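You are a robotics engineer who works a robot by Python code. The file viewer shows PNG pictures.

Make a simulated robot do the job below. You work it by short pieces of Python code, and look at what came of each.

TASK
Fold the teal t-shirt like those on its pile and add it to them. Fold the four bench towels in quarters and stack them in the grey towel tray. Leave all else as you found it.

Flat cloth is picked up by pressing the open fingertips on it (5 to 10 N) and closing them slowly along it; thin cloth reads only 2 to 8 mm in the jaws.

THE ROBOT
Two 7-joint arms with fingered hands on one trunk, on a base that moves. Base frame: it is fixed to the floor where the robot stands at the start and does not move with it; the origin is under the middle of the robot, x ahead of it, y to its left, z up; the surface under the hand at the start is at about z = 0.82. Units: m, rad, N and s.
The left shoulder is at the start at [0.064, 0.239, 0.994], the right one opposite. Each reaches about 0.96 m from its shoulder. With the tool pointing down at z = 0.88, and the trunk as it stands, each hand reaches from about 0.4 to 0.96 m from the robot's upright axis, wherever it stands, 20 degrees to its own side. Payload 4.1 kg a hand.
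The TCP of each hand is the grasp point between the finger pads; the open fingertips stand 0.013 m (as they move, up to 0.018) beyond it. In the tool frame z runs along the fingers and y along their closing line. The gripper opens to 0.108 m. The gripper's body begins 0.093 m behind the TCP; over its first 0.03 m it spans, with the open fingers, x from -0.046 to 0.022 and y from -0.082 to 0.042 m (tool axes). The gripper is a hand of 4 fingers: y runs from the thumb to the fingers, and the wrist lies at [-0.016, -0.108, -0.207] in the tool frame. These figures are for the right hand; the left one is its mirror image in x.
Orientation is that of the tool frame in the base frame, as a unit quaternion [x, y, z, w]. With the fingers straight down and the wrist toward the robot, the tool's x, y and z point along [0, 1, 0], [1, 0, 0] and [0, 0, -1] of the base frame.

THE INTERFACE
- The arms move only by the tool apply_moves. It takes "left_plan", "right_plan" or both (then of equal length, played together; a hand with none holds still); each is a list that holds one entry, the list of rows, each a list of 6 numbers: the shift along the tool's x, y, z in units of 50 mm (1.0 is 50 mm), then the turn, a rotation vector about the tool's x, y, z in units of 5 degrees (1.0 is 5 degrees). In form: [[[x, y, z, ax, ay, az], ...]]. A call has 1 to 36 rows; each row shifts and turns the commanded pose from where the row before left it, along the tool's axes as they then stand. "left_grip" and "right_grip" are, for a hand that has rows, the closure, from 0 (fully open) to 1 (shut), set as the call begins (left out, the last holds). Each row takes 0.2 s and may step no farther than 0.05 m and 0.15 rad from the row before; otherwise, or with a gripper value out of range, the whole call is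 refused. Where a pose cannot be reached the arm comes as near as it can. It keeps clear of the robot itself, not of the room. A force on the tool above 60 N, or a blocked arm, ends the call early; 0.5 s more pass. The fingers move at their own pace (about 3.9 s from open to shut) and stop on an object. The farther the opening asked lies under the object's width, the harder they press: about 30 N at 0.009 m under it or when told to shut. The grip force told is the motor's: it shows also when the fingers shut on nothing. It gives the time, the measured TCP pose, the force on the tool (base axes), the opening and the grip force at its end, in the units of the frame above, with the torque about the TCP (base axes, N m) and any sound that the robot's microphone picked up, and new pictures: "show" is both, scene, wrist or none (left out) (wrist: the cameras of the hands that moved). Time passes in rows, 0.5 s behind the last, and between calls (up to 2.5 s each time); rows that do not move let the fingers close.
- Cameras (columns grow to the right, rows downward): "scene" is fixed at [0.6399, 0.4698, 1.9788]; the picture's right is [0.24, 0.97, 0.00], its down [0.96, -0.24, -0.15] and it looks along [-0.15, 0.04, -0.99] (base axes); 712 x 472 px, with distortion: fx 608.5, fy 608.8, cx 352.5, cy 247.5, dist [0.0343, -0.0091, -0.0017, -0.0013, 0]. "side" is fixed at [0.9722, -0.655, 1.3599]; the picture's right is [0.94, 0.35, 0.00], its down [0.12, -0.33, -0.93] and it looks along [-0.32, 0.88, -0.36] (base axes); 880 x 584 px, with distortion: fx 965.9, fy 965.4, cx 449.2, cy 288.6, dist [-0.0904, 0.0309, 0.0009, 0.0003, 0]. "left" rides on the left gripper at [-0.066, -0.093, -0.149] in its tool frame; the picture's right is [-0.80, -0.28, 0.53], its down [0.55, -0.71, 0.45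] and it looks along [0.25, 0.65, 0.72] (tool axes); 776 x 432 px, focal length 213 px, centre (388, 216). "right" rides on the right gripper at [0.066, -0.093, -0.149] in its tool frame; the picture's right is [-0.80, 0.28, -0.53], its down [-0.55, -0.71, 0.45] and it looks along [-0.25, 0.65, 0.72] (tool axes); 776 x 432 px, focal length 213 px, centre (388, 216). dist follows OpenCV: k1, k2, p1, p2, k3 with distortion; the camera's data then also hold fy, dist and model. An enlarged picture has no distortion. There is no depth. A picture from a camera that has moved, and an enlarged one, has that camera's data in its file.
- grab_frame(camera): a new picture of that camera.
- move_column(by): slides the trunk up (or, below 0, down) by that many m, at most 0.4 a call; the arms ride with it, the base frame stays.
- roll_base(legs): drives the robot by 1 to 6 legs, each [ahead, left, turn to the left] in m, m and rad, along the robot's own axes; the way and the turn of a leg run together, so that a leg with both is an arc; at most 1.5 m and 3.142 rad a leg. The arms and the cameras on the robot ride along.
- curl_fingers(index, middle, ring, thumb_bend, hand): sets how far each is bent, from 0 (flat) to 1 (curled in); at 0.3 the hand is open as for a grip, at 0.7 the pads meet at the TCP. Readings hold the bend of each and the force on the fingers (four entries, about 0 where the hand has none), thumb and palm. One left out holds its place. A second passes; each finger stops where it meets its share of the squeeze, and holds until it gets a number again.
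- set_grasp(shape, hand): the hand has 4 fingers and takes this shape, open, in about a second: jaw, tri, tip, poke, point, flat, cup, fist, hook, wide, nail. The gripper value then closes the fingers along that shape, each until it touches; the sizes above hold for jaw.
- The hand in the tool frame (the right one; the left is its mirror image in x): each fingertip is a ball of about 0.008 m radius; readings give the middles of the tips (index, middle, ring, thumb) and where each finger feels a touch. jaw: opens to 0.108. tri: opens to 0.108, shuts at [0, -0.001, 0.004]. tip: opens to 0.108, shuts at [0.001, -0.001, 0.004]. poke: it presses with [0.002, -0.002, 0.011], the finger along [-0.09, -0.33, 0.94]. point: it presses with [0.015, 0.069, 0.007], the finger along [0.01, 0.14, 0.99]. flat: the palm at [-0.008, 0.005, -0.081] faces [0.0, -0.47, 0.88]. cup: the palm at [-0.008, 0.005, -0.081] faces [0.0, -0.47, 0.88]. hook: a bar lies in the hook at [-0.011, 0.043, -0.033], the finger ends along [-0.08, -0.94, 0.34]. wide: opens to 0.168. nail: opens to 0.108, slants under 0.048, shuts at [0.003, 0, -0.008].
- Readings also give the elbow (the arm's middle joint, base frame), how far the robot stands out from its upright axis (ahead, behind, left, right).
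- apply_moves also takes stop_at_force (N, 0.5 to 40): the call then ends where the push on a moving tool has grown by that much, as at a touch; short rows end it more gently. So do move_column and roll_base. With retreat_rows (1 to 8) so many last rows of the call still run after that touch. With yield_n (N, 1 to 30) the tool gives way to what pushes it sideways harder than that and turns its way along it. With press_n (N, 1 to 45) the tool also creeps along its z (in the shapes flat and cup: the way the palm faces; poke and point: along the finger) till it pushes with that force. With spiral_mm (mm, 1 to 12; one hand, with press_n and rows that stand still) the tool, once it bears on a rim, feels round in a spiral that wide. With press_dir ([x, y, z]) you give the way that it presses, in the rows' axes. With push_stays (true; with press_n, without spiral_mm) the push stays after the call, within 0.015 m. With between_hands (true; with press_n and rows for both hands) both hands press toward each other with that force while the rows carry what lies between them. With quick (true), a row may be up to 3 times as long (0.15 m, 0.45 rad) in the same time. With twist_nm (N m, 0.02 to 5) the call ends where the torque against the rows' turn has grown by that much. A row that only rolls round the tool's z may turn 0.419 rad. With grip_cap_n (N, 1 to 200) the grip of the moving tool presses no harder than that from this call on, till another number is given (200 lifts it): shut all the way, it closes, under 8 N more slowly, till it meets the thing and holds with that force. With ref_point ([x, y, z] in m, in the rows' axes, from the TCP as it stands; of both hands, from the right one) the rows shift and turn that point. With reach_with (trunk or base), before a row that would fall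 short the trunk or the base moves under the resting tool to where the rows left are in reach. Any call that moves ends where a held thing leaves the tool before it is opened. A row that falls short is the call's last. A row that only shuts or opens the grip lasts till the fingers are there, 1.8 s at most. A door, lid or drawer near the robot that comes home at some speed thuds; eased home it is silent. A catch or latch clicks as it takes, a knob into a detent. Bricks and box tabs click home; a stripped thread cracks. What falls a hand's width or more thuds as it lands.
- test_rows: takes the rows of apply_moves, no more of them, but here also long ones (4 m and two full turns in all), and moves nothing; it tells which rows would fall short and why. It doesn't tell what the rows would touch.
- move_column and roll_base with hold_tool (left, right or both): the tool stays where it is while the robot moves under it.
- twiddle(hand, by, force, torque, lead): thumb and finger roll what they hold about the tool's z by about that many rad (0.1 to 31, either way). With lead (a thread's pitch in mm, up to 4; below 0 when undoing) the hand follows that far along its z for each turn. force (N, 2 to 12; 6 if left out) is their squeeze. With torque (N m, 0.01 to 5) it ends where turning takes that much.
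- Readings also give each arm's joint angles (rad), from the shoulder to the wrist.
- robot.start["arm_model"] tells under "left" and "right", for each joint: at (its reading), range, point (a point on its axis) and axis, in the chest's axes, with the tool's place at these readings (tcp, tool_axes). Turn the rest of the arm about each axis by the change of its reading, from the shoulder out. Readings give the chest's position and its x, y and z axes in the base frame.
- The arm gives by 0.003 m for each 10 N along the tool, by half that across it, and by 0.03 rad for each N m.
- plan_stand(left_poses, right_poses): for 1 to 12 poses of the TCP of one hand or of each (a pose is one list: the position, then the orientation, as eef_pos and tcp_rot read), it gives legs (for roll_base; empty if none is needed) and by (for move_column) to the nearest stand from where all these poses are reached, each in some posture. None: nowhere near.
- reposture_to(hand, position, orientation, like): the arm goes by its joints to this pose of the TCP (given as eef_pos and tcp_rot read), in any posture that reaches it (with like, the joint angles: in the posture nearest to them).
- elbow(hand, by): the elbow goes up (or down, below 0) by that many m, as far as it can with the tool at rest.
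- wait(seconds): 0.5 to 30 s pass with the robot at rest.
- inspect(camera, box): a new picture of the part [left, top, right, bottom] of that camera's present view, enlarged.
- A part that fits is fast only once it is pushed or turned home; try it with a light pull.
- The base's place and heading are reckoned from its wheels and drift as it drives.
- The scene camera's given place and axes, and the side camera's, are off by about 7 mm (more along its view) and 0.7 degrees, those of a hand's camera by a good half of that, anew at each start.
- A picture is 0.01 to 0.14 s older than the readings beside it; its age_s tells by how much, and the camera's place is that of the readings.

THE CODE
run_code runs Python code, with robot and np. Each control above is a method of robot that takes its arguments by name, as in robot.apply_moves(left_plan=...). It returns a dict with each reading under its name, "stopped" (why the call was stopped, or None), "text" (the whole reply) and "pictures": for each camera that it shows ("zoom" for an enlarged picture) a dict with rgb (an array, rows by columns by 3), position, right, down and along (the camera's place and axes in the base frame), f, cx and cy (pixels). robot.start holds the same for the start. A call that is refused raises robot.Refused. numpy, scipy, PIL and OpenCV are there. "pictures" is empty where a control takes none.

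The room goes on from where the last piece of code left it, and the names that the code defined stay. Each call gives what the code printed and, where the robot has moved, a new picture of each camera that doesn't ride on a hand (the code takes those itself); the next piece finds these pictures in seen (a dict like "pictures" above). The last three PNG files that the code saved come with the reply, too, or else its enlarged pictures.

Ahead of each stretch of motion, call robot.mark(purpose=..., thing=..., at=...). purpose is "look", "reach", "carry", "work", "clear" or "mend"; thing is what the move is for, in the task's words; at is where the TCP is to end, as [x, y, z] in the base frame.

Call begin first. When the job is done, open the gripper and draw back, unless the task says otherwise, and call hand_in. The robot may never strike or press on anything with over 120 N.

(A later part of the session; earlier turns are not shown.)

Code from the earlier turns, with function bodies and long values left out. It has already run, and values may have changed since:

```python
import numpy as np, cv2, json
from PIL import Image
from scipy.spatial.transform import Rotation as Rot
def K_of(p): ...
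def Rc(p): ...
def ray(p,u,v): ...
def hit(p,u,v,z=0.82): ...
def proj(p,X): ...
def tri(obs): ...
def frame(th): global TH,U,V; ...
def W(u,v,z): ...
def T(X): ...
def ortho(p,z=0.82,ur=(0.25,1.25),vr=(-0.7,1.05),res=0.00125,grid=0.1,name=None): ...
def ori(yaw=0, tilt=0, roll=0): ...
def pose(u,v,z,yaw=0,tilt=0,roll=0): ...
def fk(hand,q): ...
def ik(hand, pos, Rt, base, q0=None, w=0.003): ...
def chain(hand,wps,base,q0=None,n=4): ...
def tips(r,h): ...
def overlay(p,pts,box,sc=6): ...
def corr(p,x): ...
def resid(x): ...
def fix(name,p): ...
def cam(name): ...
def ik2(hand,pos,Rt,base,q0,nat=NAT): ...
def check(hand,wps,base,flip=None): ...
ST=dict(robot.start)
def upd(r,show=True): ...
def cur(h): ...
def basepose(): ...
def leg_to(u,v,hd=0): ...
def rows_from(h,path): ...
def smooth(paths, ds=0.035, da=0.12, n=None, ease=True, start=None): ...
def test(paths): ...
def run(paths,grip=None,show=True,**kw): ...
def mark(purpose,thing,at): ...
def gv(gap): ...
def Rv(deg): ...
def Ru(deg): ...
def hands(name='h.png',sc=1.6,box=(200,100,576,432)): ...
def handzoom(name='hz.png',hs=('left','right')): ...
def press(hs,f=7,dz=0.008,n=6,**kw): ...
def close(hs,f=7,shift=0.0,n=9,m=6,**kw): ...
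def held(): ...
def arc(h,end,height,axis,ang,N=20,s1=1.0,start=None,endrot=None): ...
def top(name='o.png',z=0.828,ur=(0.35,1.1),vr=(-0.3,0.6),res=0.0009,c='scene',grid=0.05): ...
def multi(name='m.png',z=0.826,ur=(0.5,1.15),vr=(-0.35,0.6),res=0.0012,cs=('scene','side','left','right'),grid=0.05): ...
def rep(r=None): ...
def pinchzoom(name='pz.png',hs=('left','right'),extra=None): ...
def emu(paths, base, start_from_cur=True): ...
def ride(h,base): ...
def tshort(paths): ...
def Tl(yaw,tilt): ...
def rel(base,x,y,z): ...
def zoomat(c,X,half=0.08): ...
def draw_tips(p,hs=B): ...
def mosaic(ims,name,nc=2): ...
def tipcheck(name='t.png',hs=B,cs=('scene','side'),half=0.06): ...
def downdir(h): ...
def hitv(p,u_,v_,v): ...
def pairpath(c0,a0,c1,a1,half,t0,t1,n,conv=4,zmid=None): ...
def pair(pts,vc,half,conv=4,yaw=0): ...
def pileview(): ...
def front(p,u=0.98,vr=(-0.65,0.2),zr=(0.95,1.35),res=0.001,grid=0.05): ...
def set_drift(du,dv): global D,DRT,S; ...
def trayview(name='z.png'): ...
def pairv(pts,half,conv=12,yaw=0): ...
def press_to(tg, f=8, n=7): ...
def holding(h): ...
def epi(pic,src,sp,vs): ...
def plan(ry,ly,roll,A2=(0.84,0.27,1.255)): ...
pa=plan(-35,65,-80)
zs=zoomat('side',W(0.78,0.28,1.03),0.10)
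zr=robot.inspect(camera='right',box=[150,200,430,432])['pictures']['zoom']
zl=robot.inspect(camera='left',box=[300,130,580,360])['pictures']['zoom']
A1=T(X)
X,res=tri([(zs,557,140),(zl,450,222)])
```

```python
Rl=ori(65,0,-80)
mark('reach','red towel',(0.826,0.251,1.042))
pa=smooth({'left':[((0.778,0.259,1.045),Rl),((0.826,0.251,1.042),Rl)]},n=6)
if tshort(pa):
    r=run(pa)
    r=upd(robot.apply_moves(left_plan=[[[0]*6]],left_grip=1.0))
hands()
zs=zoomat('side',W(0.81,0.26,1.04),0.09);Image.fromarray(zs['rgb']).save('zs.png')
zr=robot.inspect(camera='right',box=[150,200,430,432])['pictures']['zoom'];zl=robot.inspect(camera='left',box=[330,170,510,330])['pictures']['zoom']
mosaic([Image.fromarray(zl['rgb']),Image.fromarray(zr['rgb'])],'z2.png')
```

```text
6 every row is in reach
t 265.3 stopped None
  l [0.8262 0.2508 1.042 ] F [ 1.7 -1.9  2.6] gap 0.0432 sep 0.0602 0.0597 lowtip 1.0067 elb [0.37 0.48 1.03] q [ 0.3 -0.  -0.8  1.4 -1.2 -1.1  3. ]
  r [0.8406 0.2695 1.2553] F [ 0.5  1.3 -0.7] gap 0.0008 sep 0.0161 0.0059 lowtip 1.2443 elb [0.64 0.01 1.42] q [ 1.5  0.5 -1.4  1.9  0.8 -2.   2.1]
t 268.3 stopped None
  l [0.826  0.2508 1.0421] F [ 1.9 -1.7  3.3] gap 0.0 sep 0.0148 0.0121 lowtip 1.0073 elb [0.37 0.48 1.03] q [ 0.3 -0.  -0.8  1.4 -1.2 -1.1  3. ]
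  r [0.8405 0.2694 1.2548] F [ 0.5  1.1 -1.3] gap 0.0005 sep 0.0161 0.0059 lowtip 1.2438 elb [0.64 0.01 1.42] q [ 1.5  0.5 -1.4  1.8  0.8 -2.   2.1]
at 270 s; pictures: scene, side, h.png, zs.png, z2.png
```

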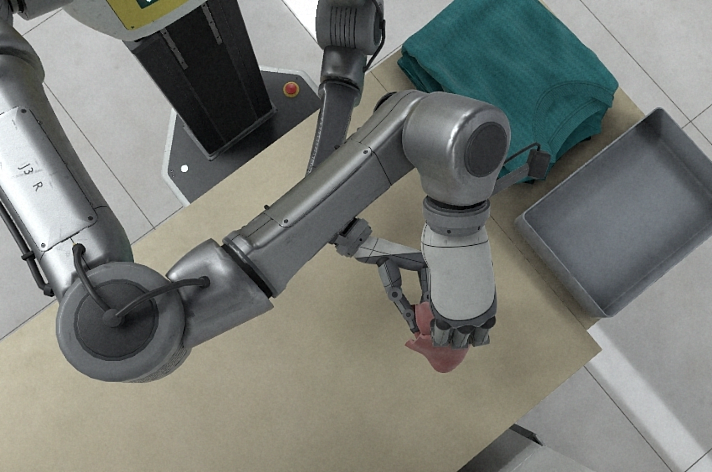

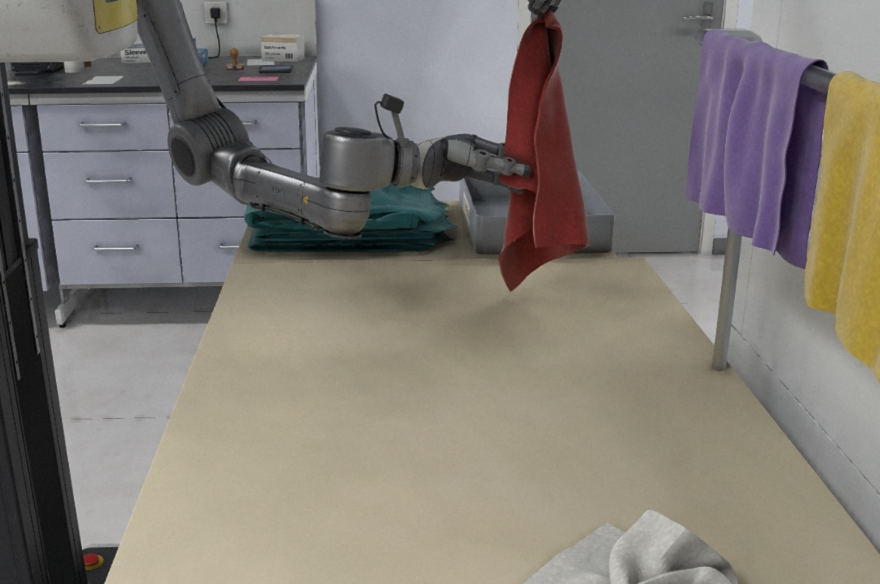

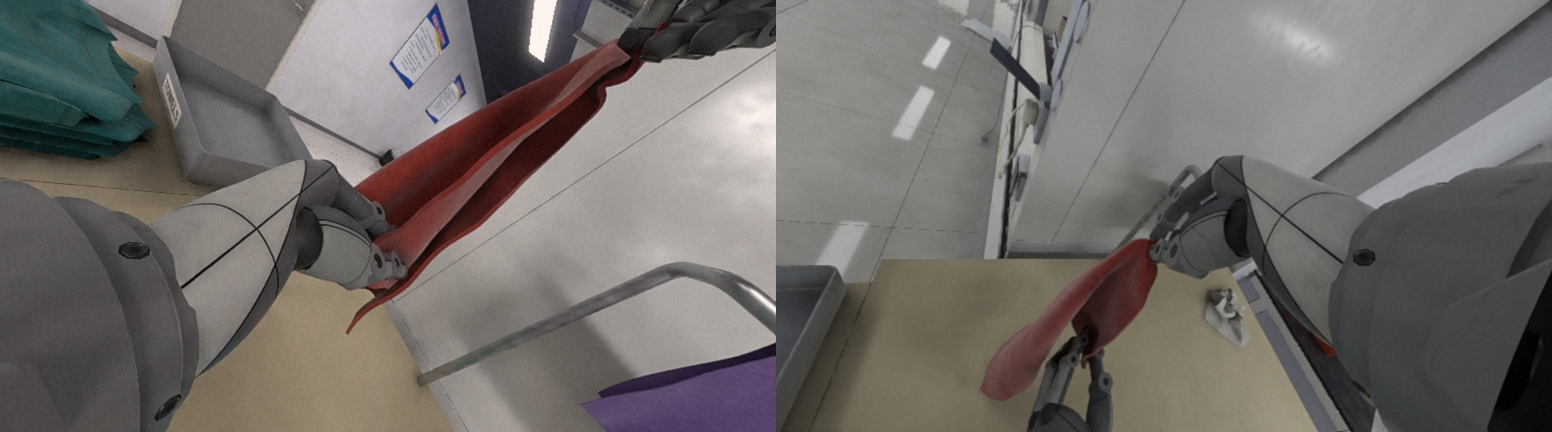

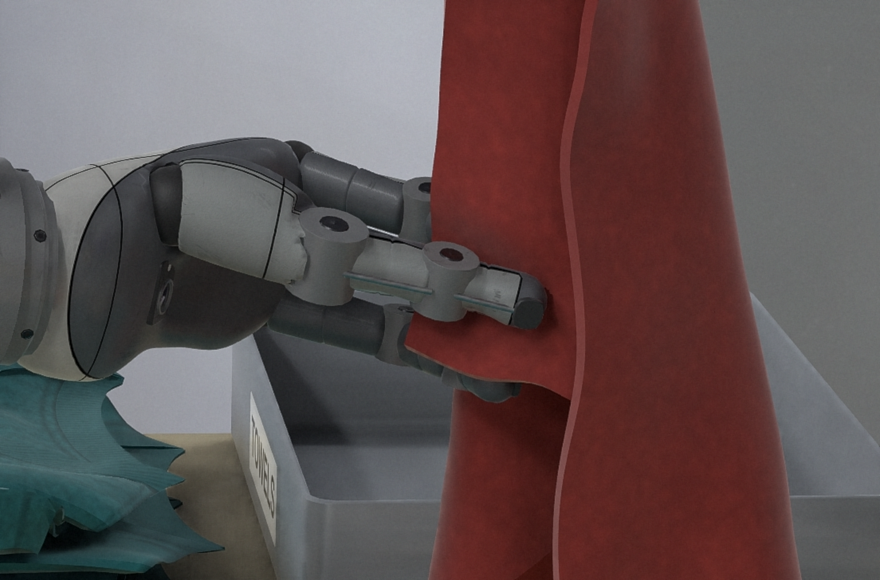

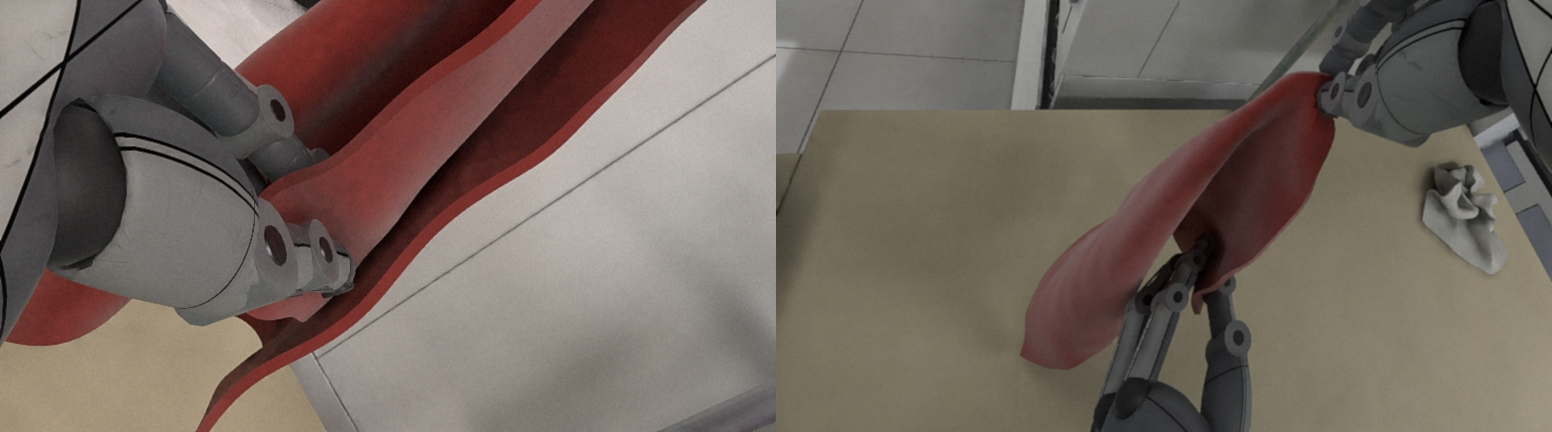

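```python
wp={'left':[((0.72,0.25,1.08),ori(58,0,-65)),((0.655,0.29,1.15),ori(45,5,-40)),((0.632,0.318,1.20),ori(30,10,-12))],
    'right':[((0.84,0.23,1.25),ori(-10,15)),((0.82,0.20,1.235),ori(15,15)),((0.788,0.162,1.20),ori(35,12))]}
pa=smooth(wp,da=0.12);tshort(pa)
print(np.round([np.linalg.norm(a[0]-b[0]) for a,b in zip(pa['left'],pa['right'])],3))
PSI=45;dd=np.array([np.cos(np.radians(PSI)),np.sin(np.radians(PSI)),0]);ee=np.array([-dd[1],dd[0],0])
P0=np.array([0.71,0.24,0])
def hp(s,z,t,half=0.11,yl=30,yr=38,rl=-8):
    c=P0+s*dd+[0,0,z];return (c+half*ee,ori(yl,t,rl)),(c-half*ee,ori(yr,t))
seq=[hp(0.03,1.14,0),hp(0.15,1.06,-5),hp(0.23,0.98,0),hp(0.12,0.92,20),hp(0.02,0.85,30)]
w2={'left':wp['left']+[s[0] for s in seq],'right':wp['right']+[s[1] for s in seq]}
tshort(smooth(w2,ds=0.07,da=0.25))
```

```text
15 left hand would fall short: row 12, 13, 14, 15 (row 12: the arm would meet the robot's body; short by 0.013 m and 0.105 rad; another posture of the arm reaches the last pose; with reach_with the robot looks for a place from which the rows are in reach)
[0.211 0.209 0.208 0.209 0.209 0.208 0.206 0.206 0.206 0.207 0.209 0.212
 0.216 0.219 0.221]
17 left hand would fall short: row 6, 7, 8, 9, 10 (row 6: the arm would meet the robot's body; short by 0.021 m and 0.14 rad; another posture of the arm reaches the last pose; with reach_with the robot looks for a place from which the rows are in reach)
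at 273 s; pictures: scene, side
```

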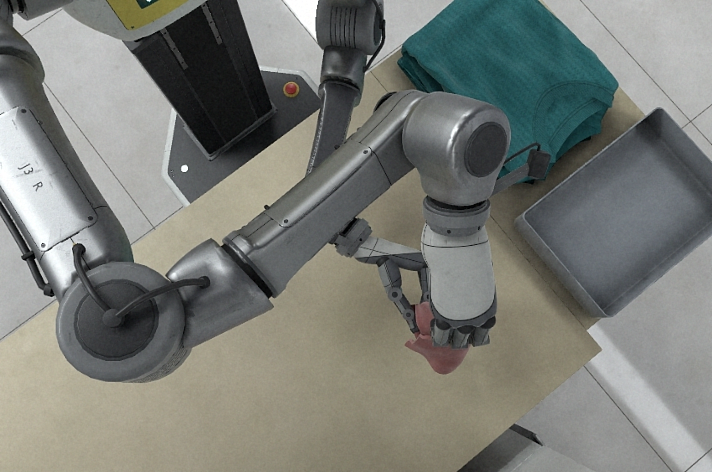

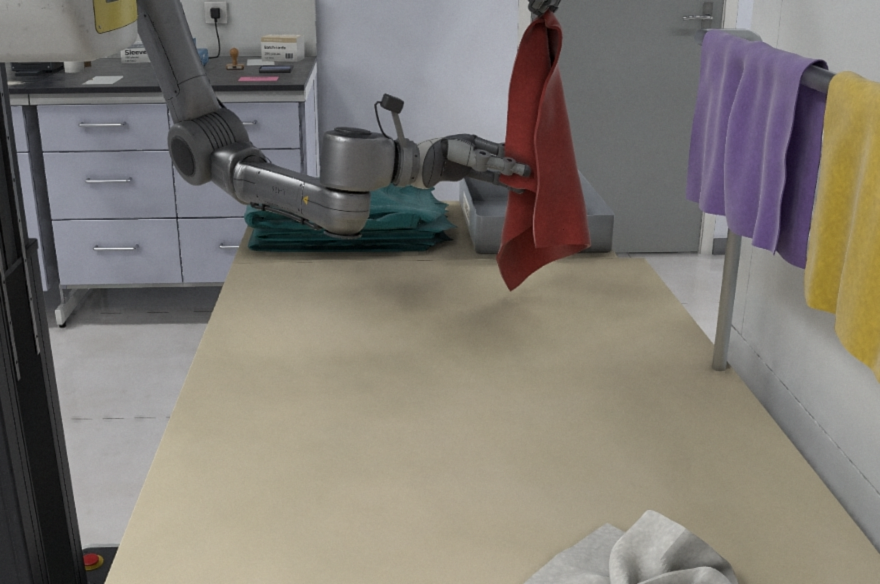

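```python
def hp(s,z,t,half=0.11,yl=30,yr=38,rl=-8,tl=None):
    c=P0+s*dd+[0,0,z];return (c+half*ee,ori(yl,t if tl is None else tl,rl)),(c-half*ee,ori(yr,t))
for P0,yl in ((np.array([0.76,0.23,0]),20),(np.array([0.76,0.23,0]),30),(np.array([0.73,0.25,0]),15)):
    h0=hp(0,1.18,15,yl=yl,rl=-25,tl=25)
    wp={'left':[((0.73,0.25,1.075),ori(56,4,-68)),((0.69,0.28,1.135),ori((50+yl)/2,14,-45)),h0[0]],
    'right':[((0.85,0.23,1.245),ori(-10,15)),((0.85,0.19,1.22),ori(15,15)),h0[1]]}
    seq=[hp(0.03,1.13,10,yl=yl,rl=-20),hp(0.15,1.05,0,yl=yl,rl=-15),hp(0.22,0.98,5,yl=yl,rl=-12),hp(0.12,0.92,20,yl=yl),hp(0.02,0.85,30,yl=yl+5)]
    w2={'left':wp['left']+[s[0] for s in seq],'right':wp['right']+[s[1] for s in seq]}
    tshort(smooth(w2,ds=0.05,da=0.15))
```

```text
24 every row is in reach
24 every row is in reach
25 every row is in reach
at 273 s; pictures: scene, side
```

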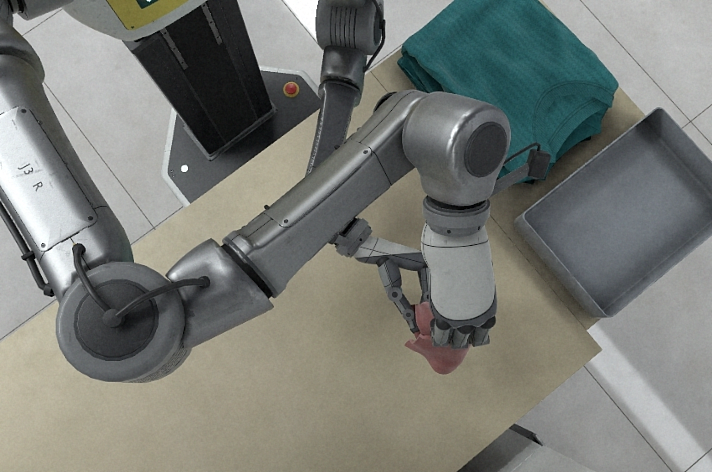

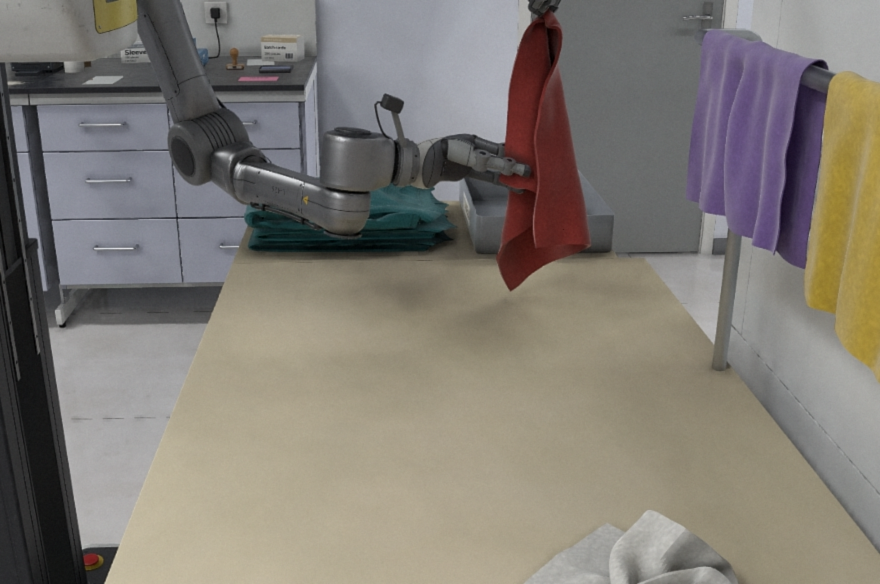

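```python
P0=np.array([0.745,0.23,0]);yl=25
h0=hp(0,1.19,15,yl=yl,rl=-25,tl=25)
wp={'left':[((0.725,0.25,1.08),ori(56,4,-68)),((0.68,0.28,1.14),ori((50+yl)/2,14,-45)),h0[0]],
    'right':[((0.845,0.23,1.25),ori(-10,15)),((0.84,0.19,1.225),ori(15,15)),h0[1]]}
pa=smooth(wp,da=0.11)
print(np.round([np.linalg.norm(a[0]-b[0]) for a,b in zip(pa['left'],pa['right'])],3))
if tshort(pa):
    mark('mend','red towel',h0[0][0])
    r=run(pa)
hands()
zs=zoomat('side',W(0.745,0.23,1.02),0.24);Image.fromarray(zs['rgb']).save('zs.png')
```

```text
[0.211 0.209 0.209 0.209 0.209 0.207 0.205 0.203 0.202 0.202 0.204 0.206
 0.211 0.216 0.22 ]
15 every row is in reach
t 276.1 stopped None
  l [0.6677 0.3069 1.19  ] F [ 0.9 -1.1  2.6] gap 0.0 sep 0.0146 0.0104 lowtip 1.1711 elb [0.44 0.54 1.06] q [ 0.5  0.2 -1.   2.4 -0.7 -1.9  1.3]
  r [0.8223 0.1522 1.1902] F [-0.4  3.6  1.2] gap 0.0005 sep 0.0156 0.0038 lowtip 1.1793 elb [ 0.51 -0.23  1.43] q [ 1.3  1.2 -1.5  2.1  0.6 -0.6  1.1]
at 277 s; pictures: scene, side, h.png, zs.png
```

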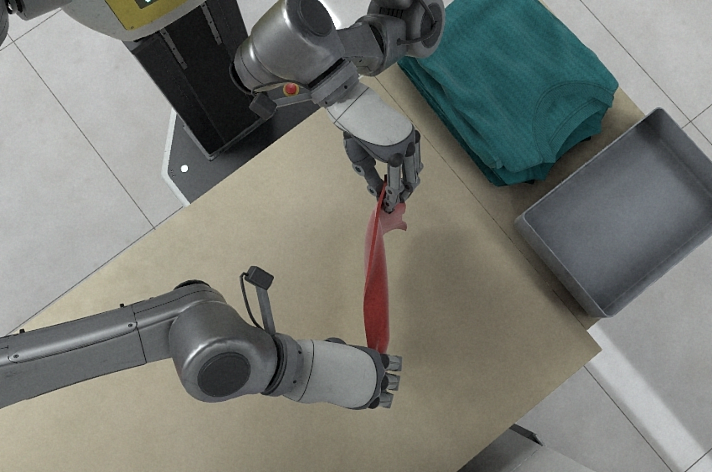

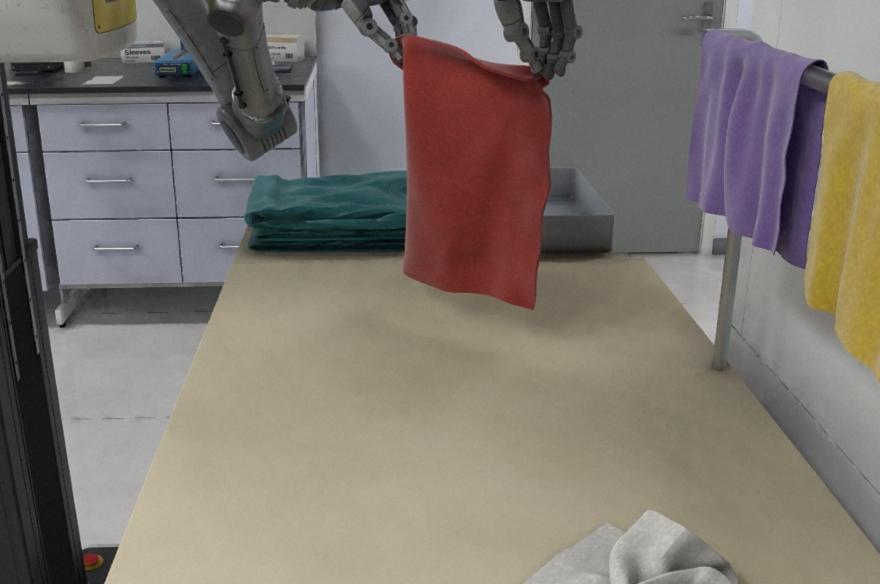

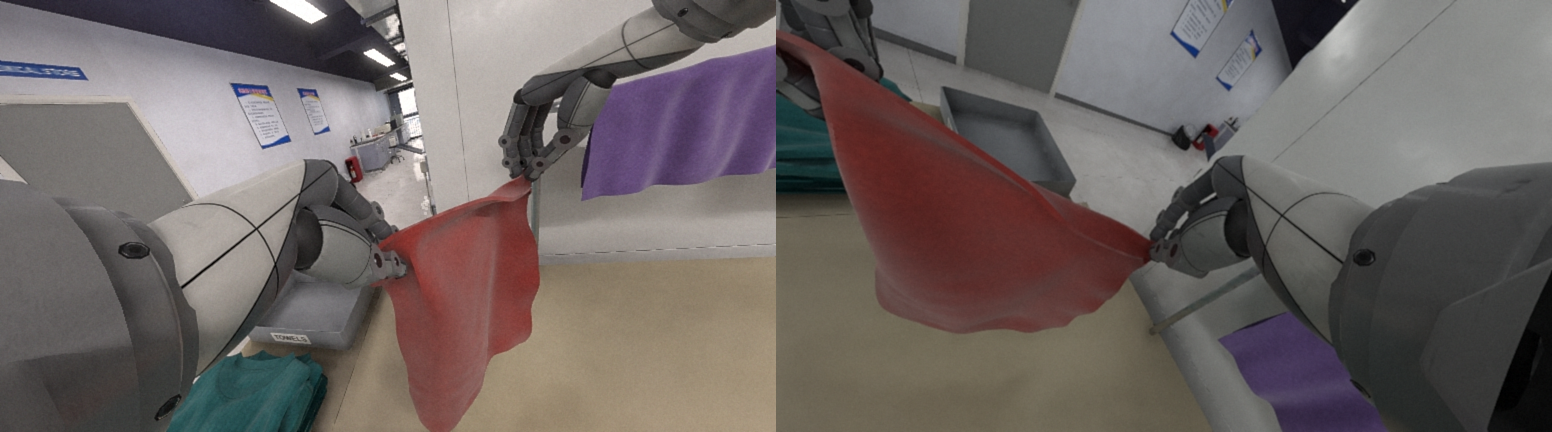

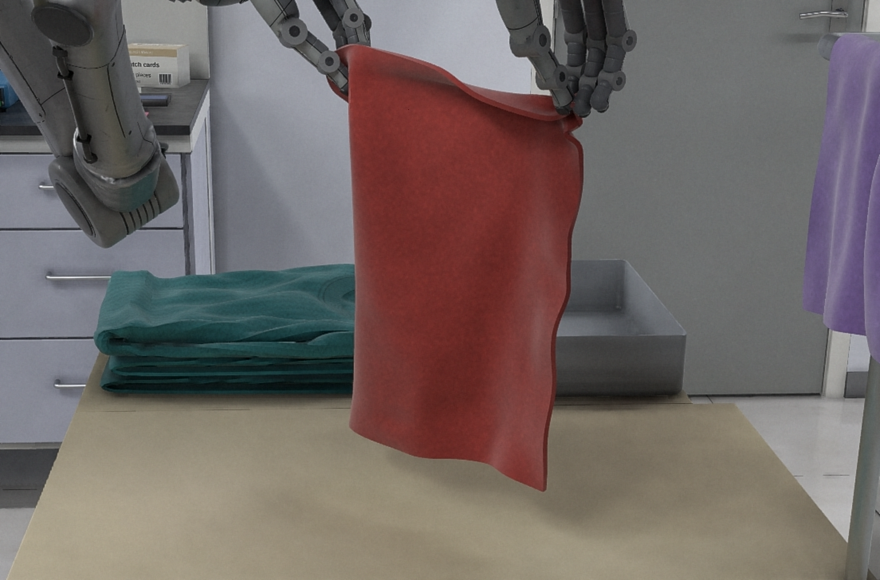

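```python
b=zoomat('scene',W(0.745,0.25,1.0),0.2);Image.fromarray(b['rgb']).save('b.png')
zr=robot.inspect(camera='right',box=[0,0,420,360])['pictures']['zoom'];zl=robot.inspect(camera='left',box=[300,150,620,432])['pictures']['zoom']
mosaic([Image.fromarray(zl['rgb']),Image.fromarray(zr['rgb'])],'z2.png')
```

```text
at 280 s; pictures: b.png, z2.png
```

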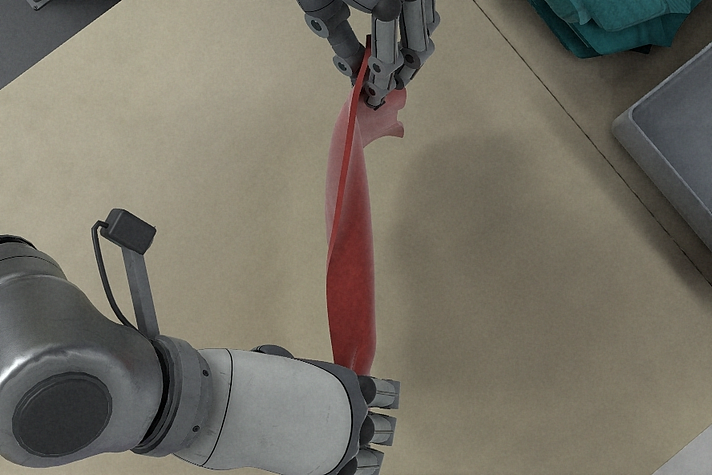

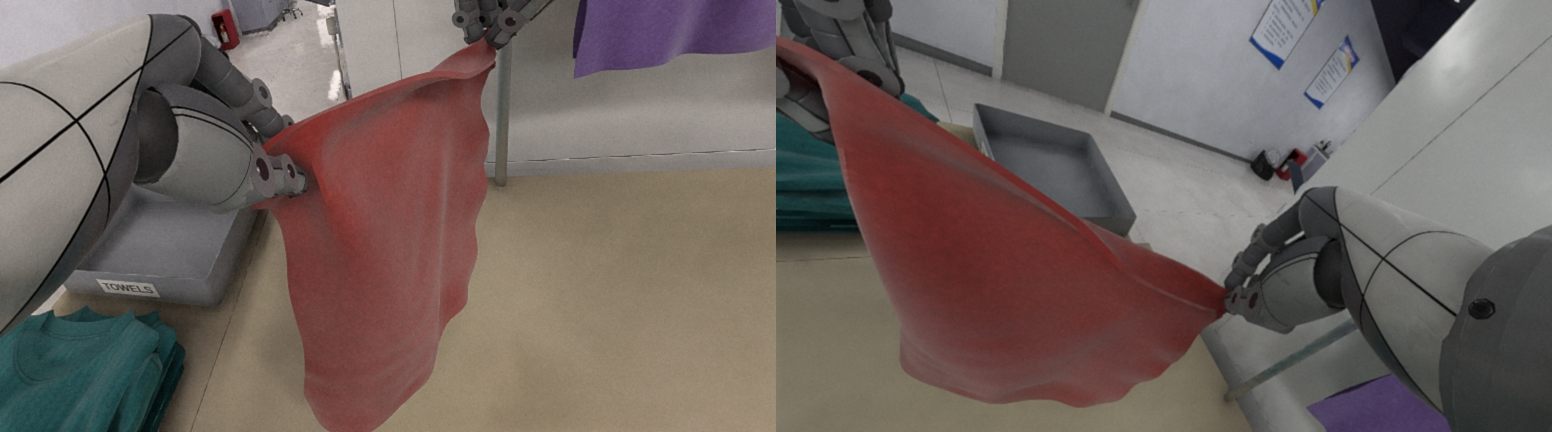

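```python
P0=np.array([0.85,0.33,0])
h1=hp(0,1.18,8,half=0.1115,yl=42,yr=38,rl=2,tl=12)
pa=smooth({'left':[h1[0]],'right':[h1[1]]},n=8)
seq=[hp(-0.03,1.13,10,yl=40,rl=0),hp(-0.14,1.05,15,yl=35,rl=0),hp(-0.21,0.98,5,yl=35,rl=0),hp(-0.12,0.92,-15,yl=35,rl=0),hp(-0.02,0.85,-28,yl=35,rl=0)]
ok=tshort(smooth({'left':[h1[0]]+[s[0] for s in seq],'right':[h1[1]]+[s[1] for s in seq]},ds=0.05,da=0.15))
if tshort(pa) and ok:
    mark('carry','red towel',h1[0][0])
    r=run(pa)
    b=zoomat('scene',W(0.85,0.33,1.0),0.2);Image.fromarray(b['rgb']).save('b.png')
    hands()
    zs=zoomat('side',W(0.85,0.33,1.02),0.24);Image.fromarray(zs['rgb']).save('zs.png')
```

```text
18 left hand would fall short: row 6, 7, 8, 9, 10, 11, 12, 13, 14, 15, 16 (row 6: the arm would meet the robot's body; short by 0.008 m and 0.017 rad; another posture of the arm reaches the last pose; with reach_with the robot looks for a place from which the rows are in reach)
right hand would fall short: row 17, 18 (row 17: the arm is stretched; short by 0.004 m and 0.0 rad; the last pose is in reach with the trunk moved by -0.1 m; with reach_with the robot looks for a place from which the rows a
8 left hand would fall short: row 7, 8 (row 7: the arm would meet the robot's body; short by 0.017 m and 0.07 rad; another posture of the arm reaches the last pose; with reach_with the robot looks for a place from which the rows are in reach)
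at 280 s; pictures: scene, side
```

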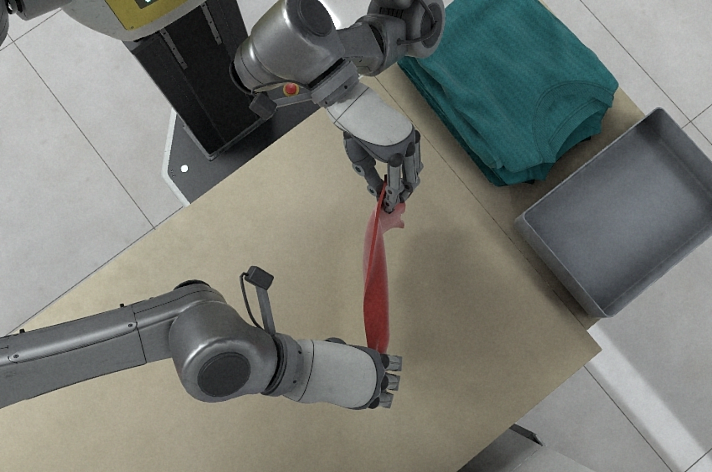

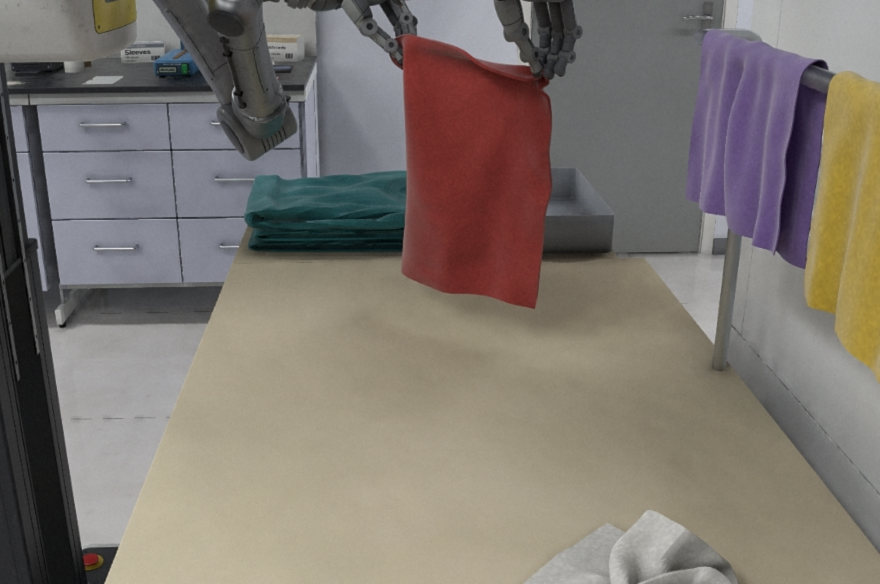

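```python
def setpsi(a):
    global PSI,dd,ee
    PSI=a;dd=np.array([np.cos(np.radians(a)),np.sin(np.radians(a)),0]);ee=np.array([-dd[1],dd[0],0])
for psi,P0,yl,tl,rl in ((40,np.array([0.82,0.30,0]),30,20,-5),(35,np.array([0.83,0.30,0]),25,15,0),(35,np.array([0.83,0.30,0]),25,25,0),(30,np.array([0.84,0.30,0]),20,15,0)):
    setpsi(psi);yr=psi-5
    h1=hp(0,1.175,8,half=0.1115,yl=yl,yr=yr,rl=rl,tl=tl)
    seq=[hp(-0.03,1.13,15,yl=yl,yr=yr,rl=rl,tl=tl),hp(-0.14,1.05,20,yl=yl,yr=yr,rl=rl,tl=tl),hp(-0.20,0.98,10,yl=yl,yr=yr,rl=rl),hp(-0.12,0.92,-10,yl=yl,yr=yr,rl=rl),hp(-0.02,0.85,-22,yl=yl,yr=yr,rl=rl)]
    print(psi,yl,tl,rl);tshort(smooth({'left':[h1[0]]+[s[0] for s in seq],'right':[h1[1]]+[s[1] for s in seq]},ds=0.05,da=0.15))
```

```text
40 30 20 -5
16 every row is in reach
35 25 15 0
16 every row is in reach
35 25 25 0
16 every row is in reach
30 20 15 0
16 every row is in reach
at 280 s; pictures: scene, side
```

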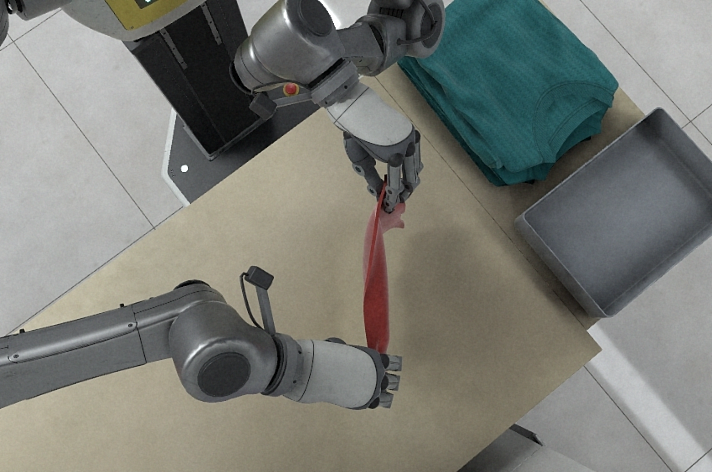

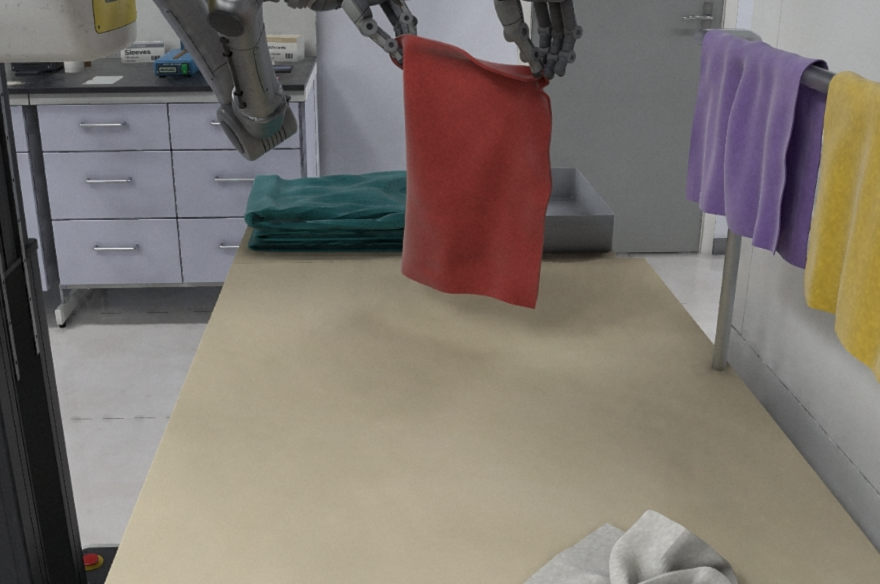

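```python
setpsi(36);P0=np.array([0.82,0.29,0]);yl=30;yr=31;rl=0;tl=18
h1=hp(0,1.18,8,half=0.1115,yl=yl,yr=yr,rl=rl,tl=tl)
seq=[hp(-0.03,1.13,15,yl=yl,yr=yr,rl=rl,tl=tl),hp(-0.14,1.05,20,yl=yl,yr=yr,rl=rl,tl=tl),hp(-0.20,0.98,10,yl=yl,yr=yr,rl=rl),hp(-0.12,0.92,-10,yl=yl,yr=yr,rl=rl),hp(-0.02,0.85,-25,yl=yl,yr=yr,rl=rl)]
ok=tshort(smooth({'left':[h1[0]]+[s[0] for s in seq],'right':[h1[1]]+[s[1] for s in seq]},ds=0.05,da=0.15))
pa=smooth({'left':[h1[0]],'right':[h1[1]]},n=7)
if tshort(pa) and ok:
    mark('carry','red towel',h1[0][0])
    r=run(pa)
    b=zoomat('scene',W(0.82,0.29,1.0),0.2);Image.fromarray(b['rgb']).save('b.png')
    hands()
    zs=zoomat('side',W(0.82,0.29,1.02),0.24);Image.fromarray(zs['rgb']).save('zs.png')
```

```text
17 every row is in reach
7 every row is in reach
t 282.3 stopped None
  l [0.7546 0.3816 1.1796] F [ 0.7 -1.2  2.8] gap 0.0 sep 0.0146 0.0104 lowtip 1.1656 elb [0.46 0.46 1.08] q [ 0.6 -0.1 -0.6  2.  -0.7 -2.   0.8]
  r [0.8858 0.1996 1.1802] F [-0.2  1.2  1. ] gap 0.0005 sep 0.0150 0.0038 lowtip 1.1684 elb [ 0.58 -0.16  1.44] q [ 1.5  1.  -1.6  1.9  0.8 -0.7  1.1]
at 284 s; pictures: scene, side, b.png, h.png, zs.png
```

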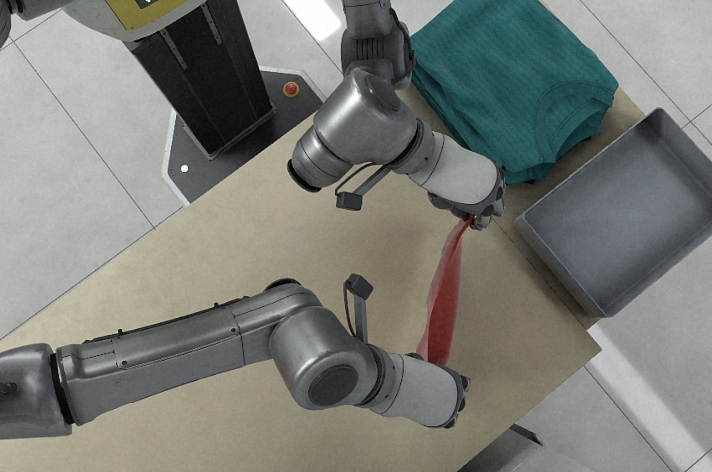

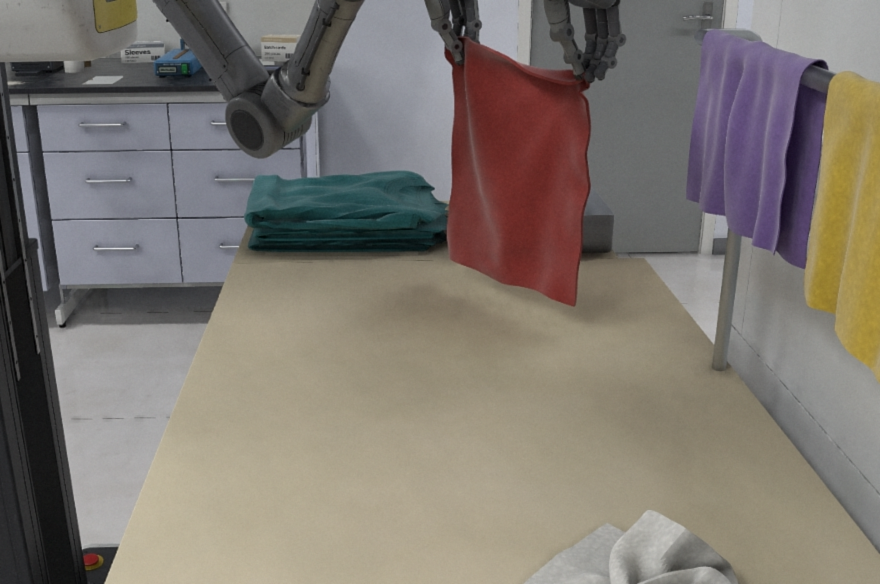

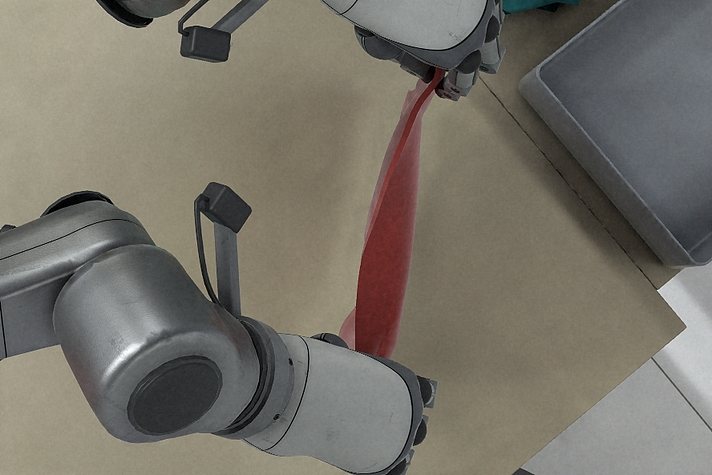

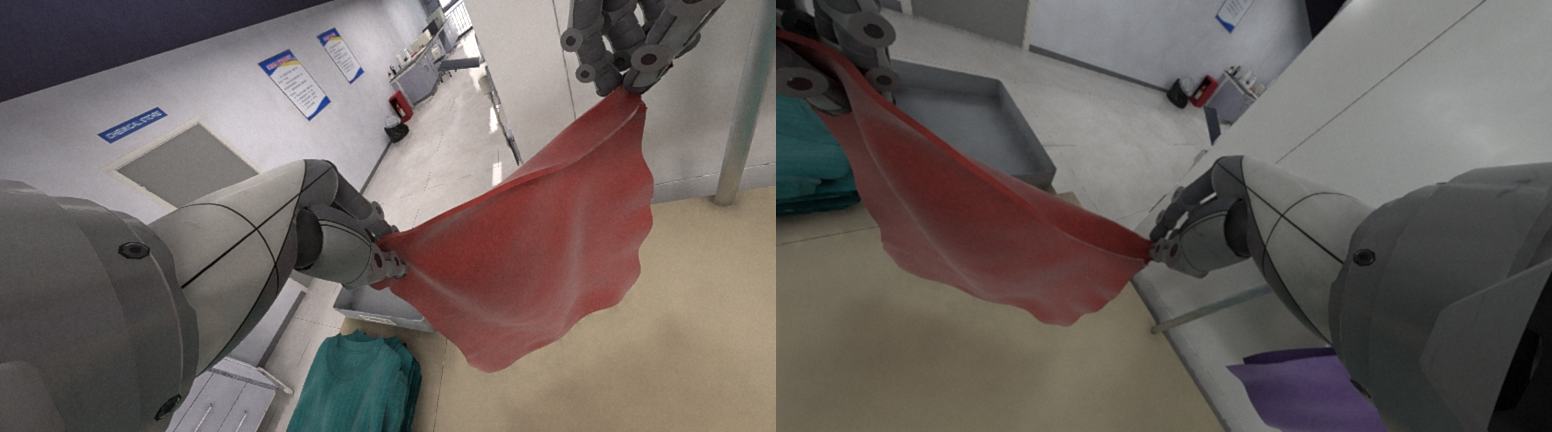

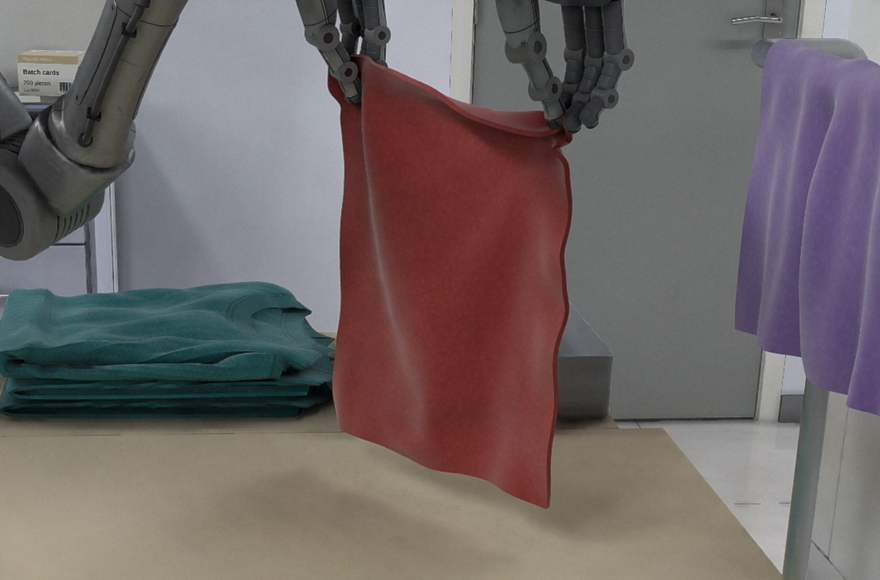

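```python
seq=[hp(-0.035,1.135,13,half=0.1115,yl=yl,yr=yr,rl=rl,tl=tl),hp(-0.13,1.06,18,half=0.1115,yl=yl,yr=yr,rl=rl,tl=tl),hp(-0.215,0.985,10,half=0.1115,yl=yl,yr=yr,rl=rl)]
pa=smooth({'left':[s[0] for s in seq],'right':[s[1] for s in seq]},ds=0.03)
if tshort(pa):
    mark('work','red towel',seq[-1][0][0])
    r=run(pa)
    ps=multi(z=0.825,ur=(0.5,1.05),vr=(0.0,0.55),res=0.0008)
    zs=zoomat('side',W(0.72,0.24,0.9),0.18);Image.fromarray(zs['rgb']).save('zs.png')
```

```text
12 every row is in reach
t 290.4 stopped None
  l [0.5807 0.2536 0.985 ] F [ 0.  -1.1  1. ] gap 0.0 sep 0.0146 0.0104 lowtip 0.9717 elb [0.32 0.46 1.02] q [ 0.2 -0.1 -1.2  1.9 -0.8 -2.   1.4]
  r [0.7122 0.074  0.9846] F [0.3 1.6 2. ] gap 0.0005 sep 0.0150 0.0038 lowtip 0.9729 elb [ 0.43 -0.28  1.3 ] q [ 0.7  1.2 -1.5  2.1  0.  -0.6  1.3]
at 290 s; pictures: scene, side, m.png, zs.png
```

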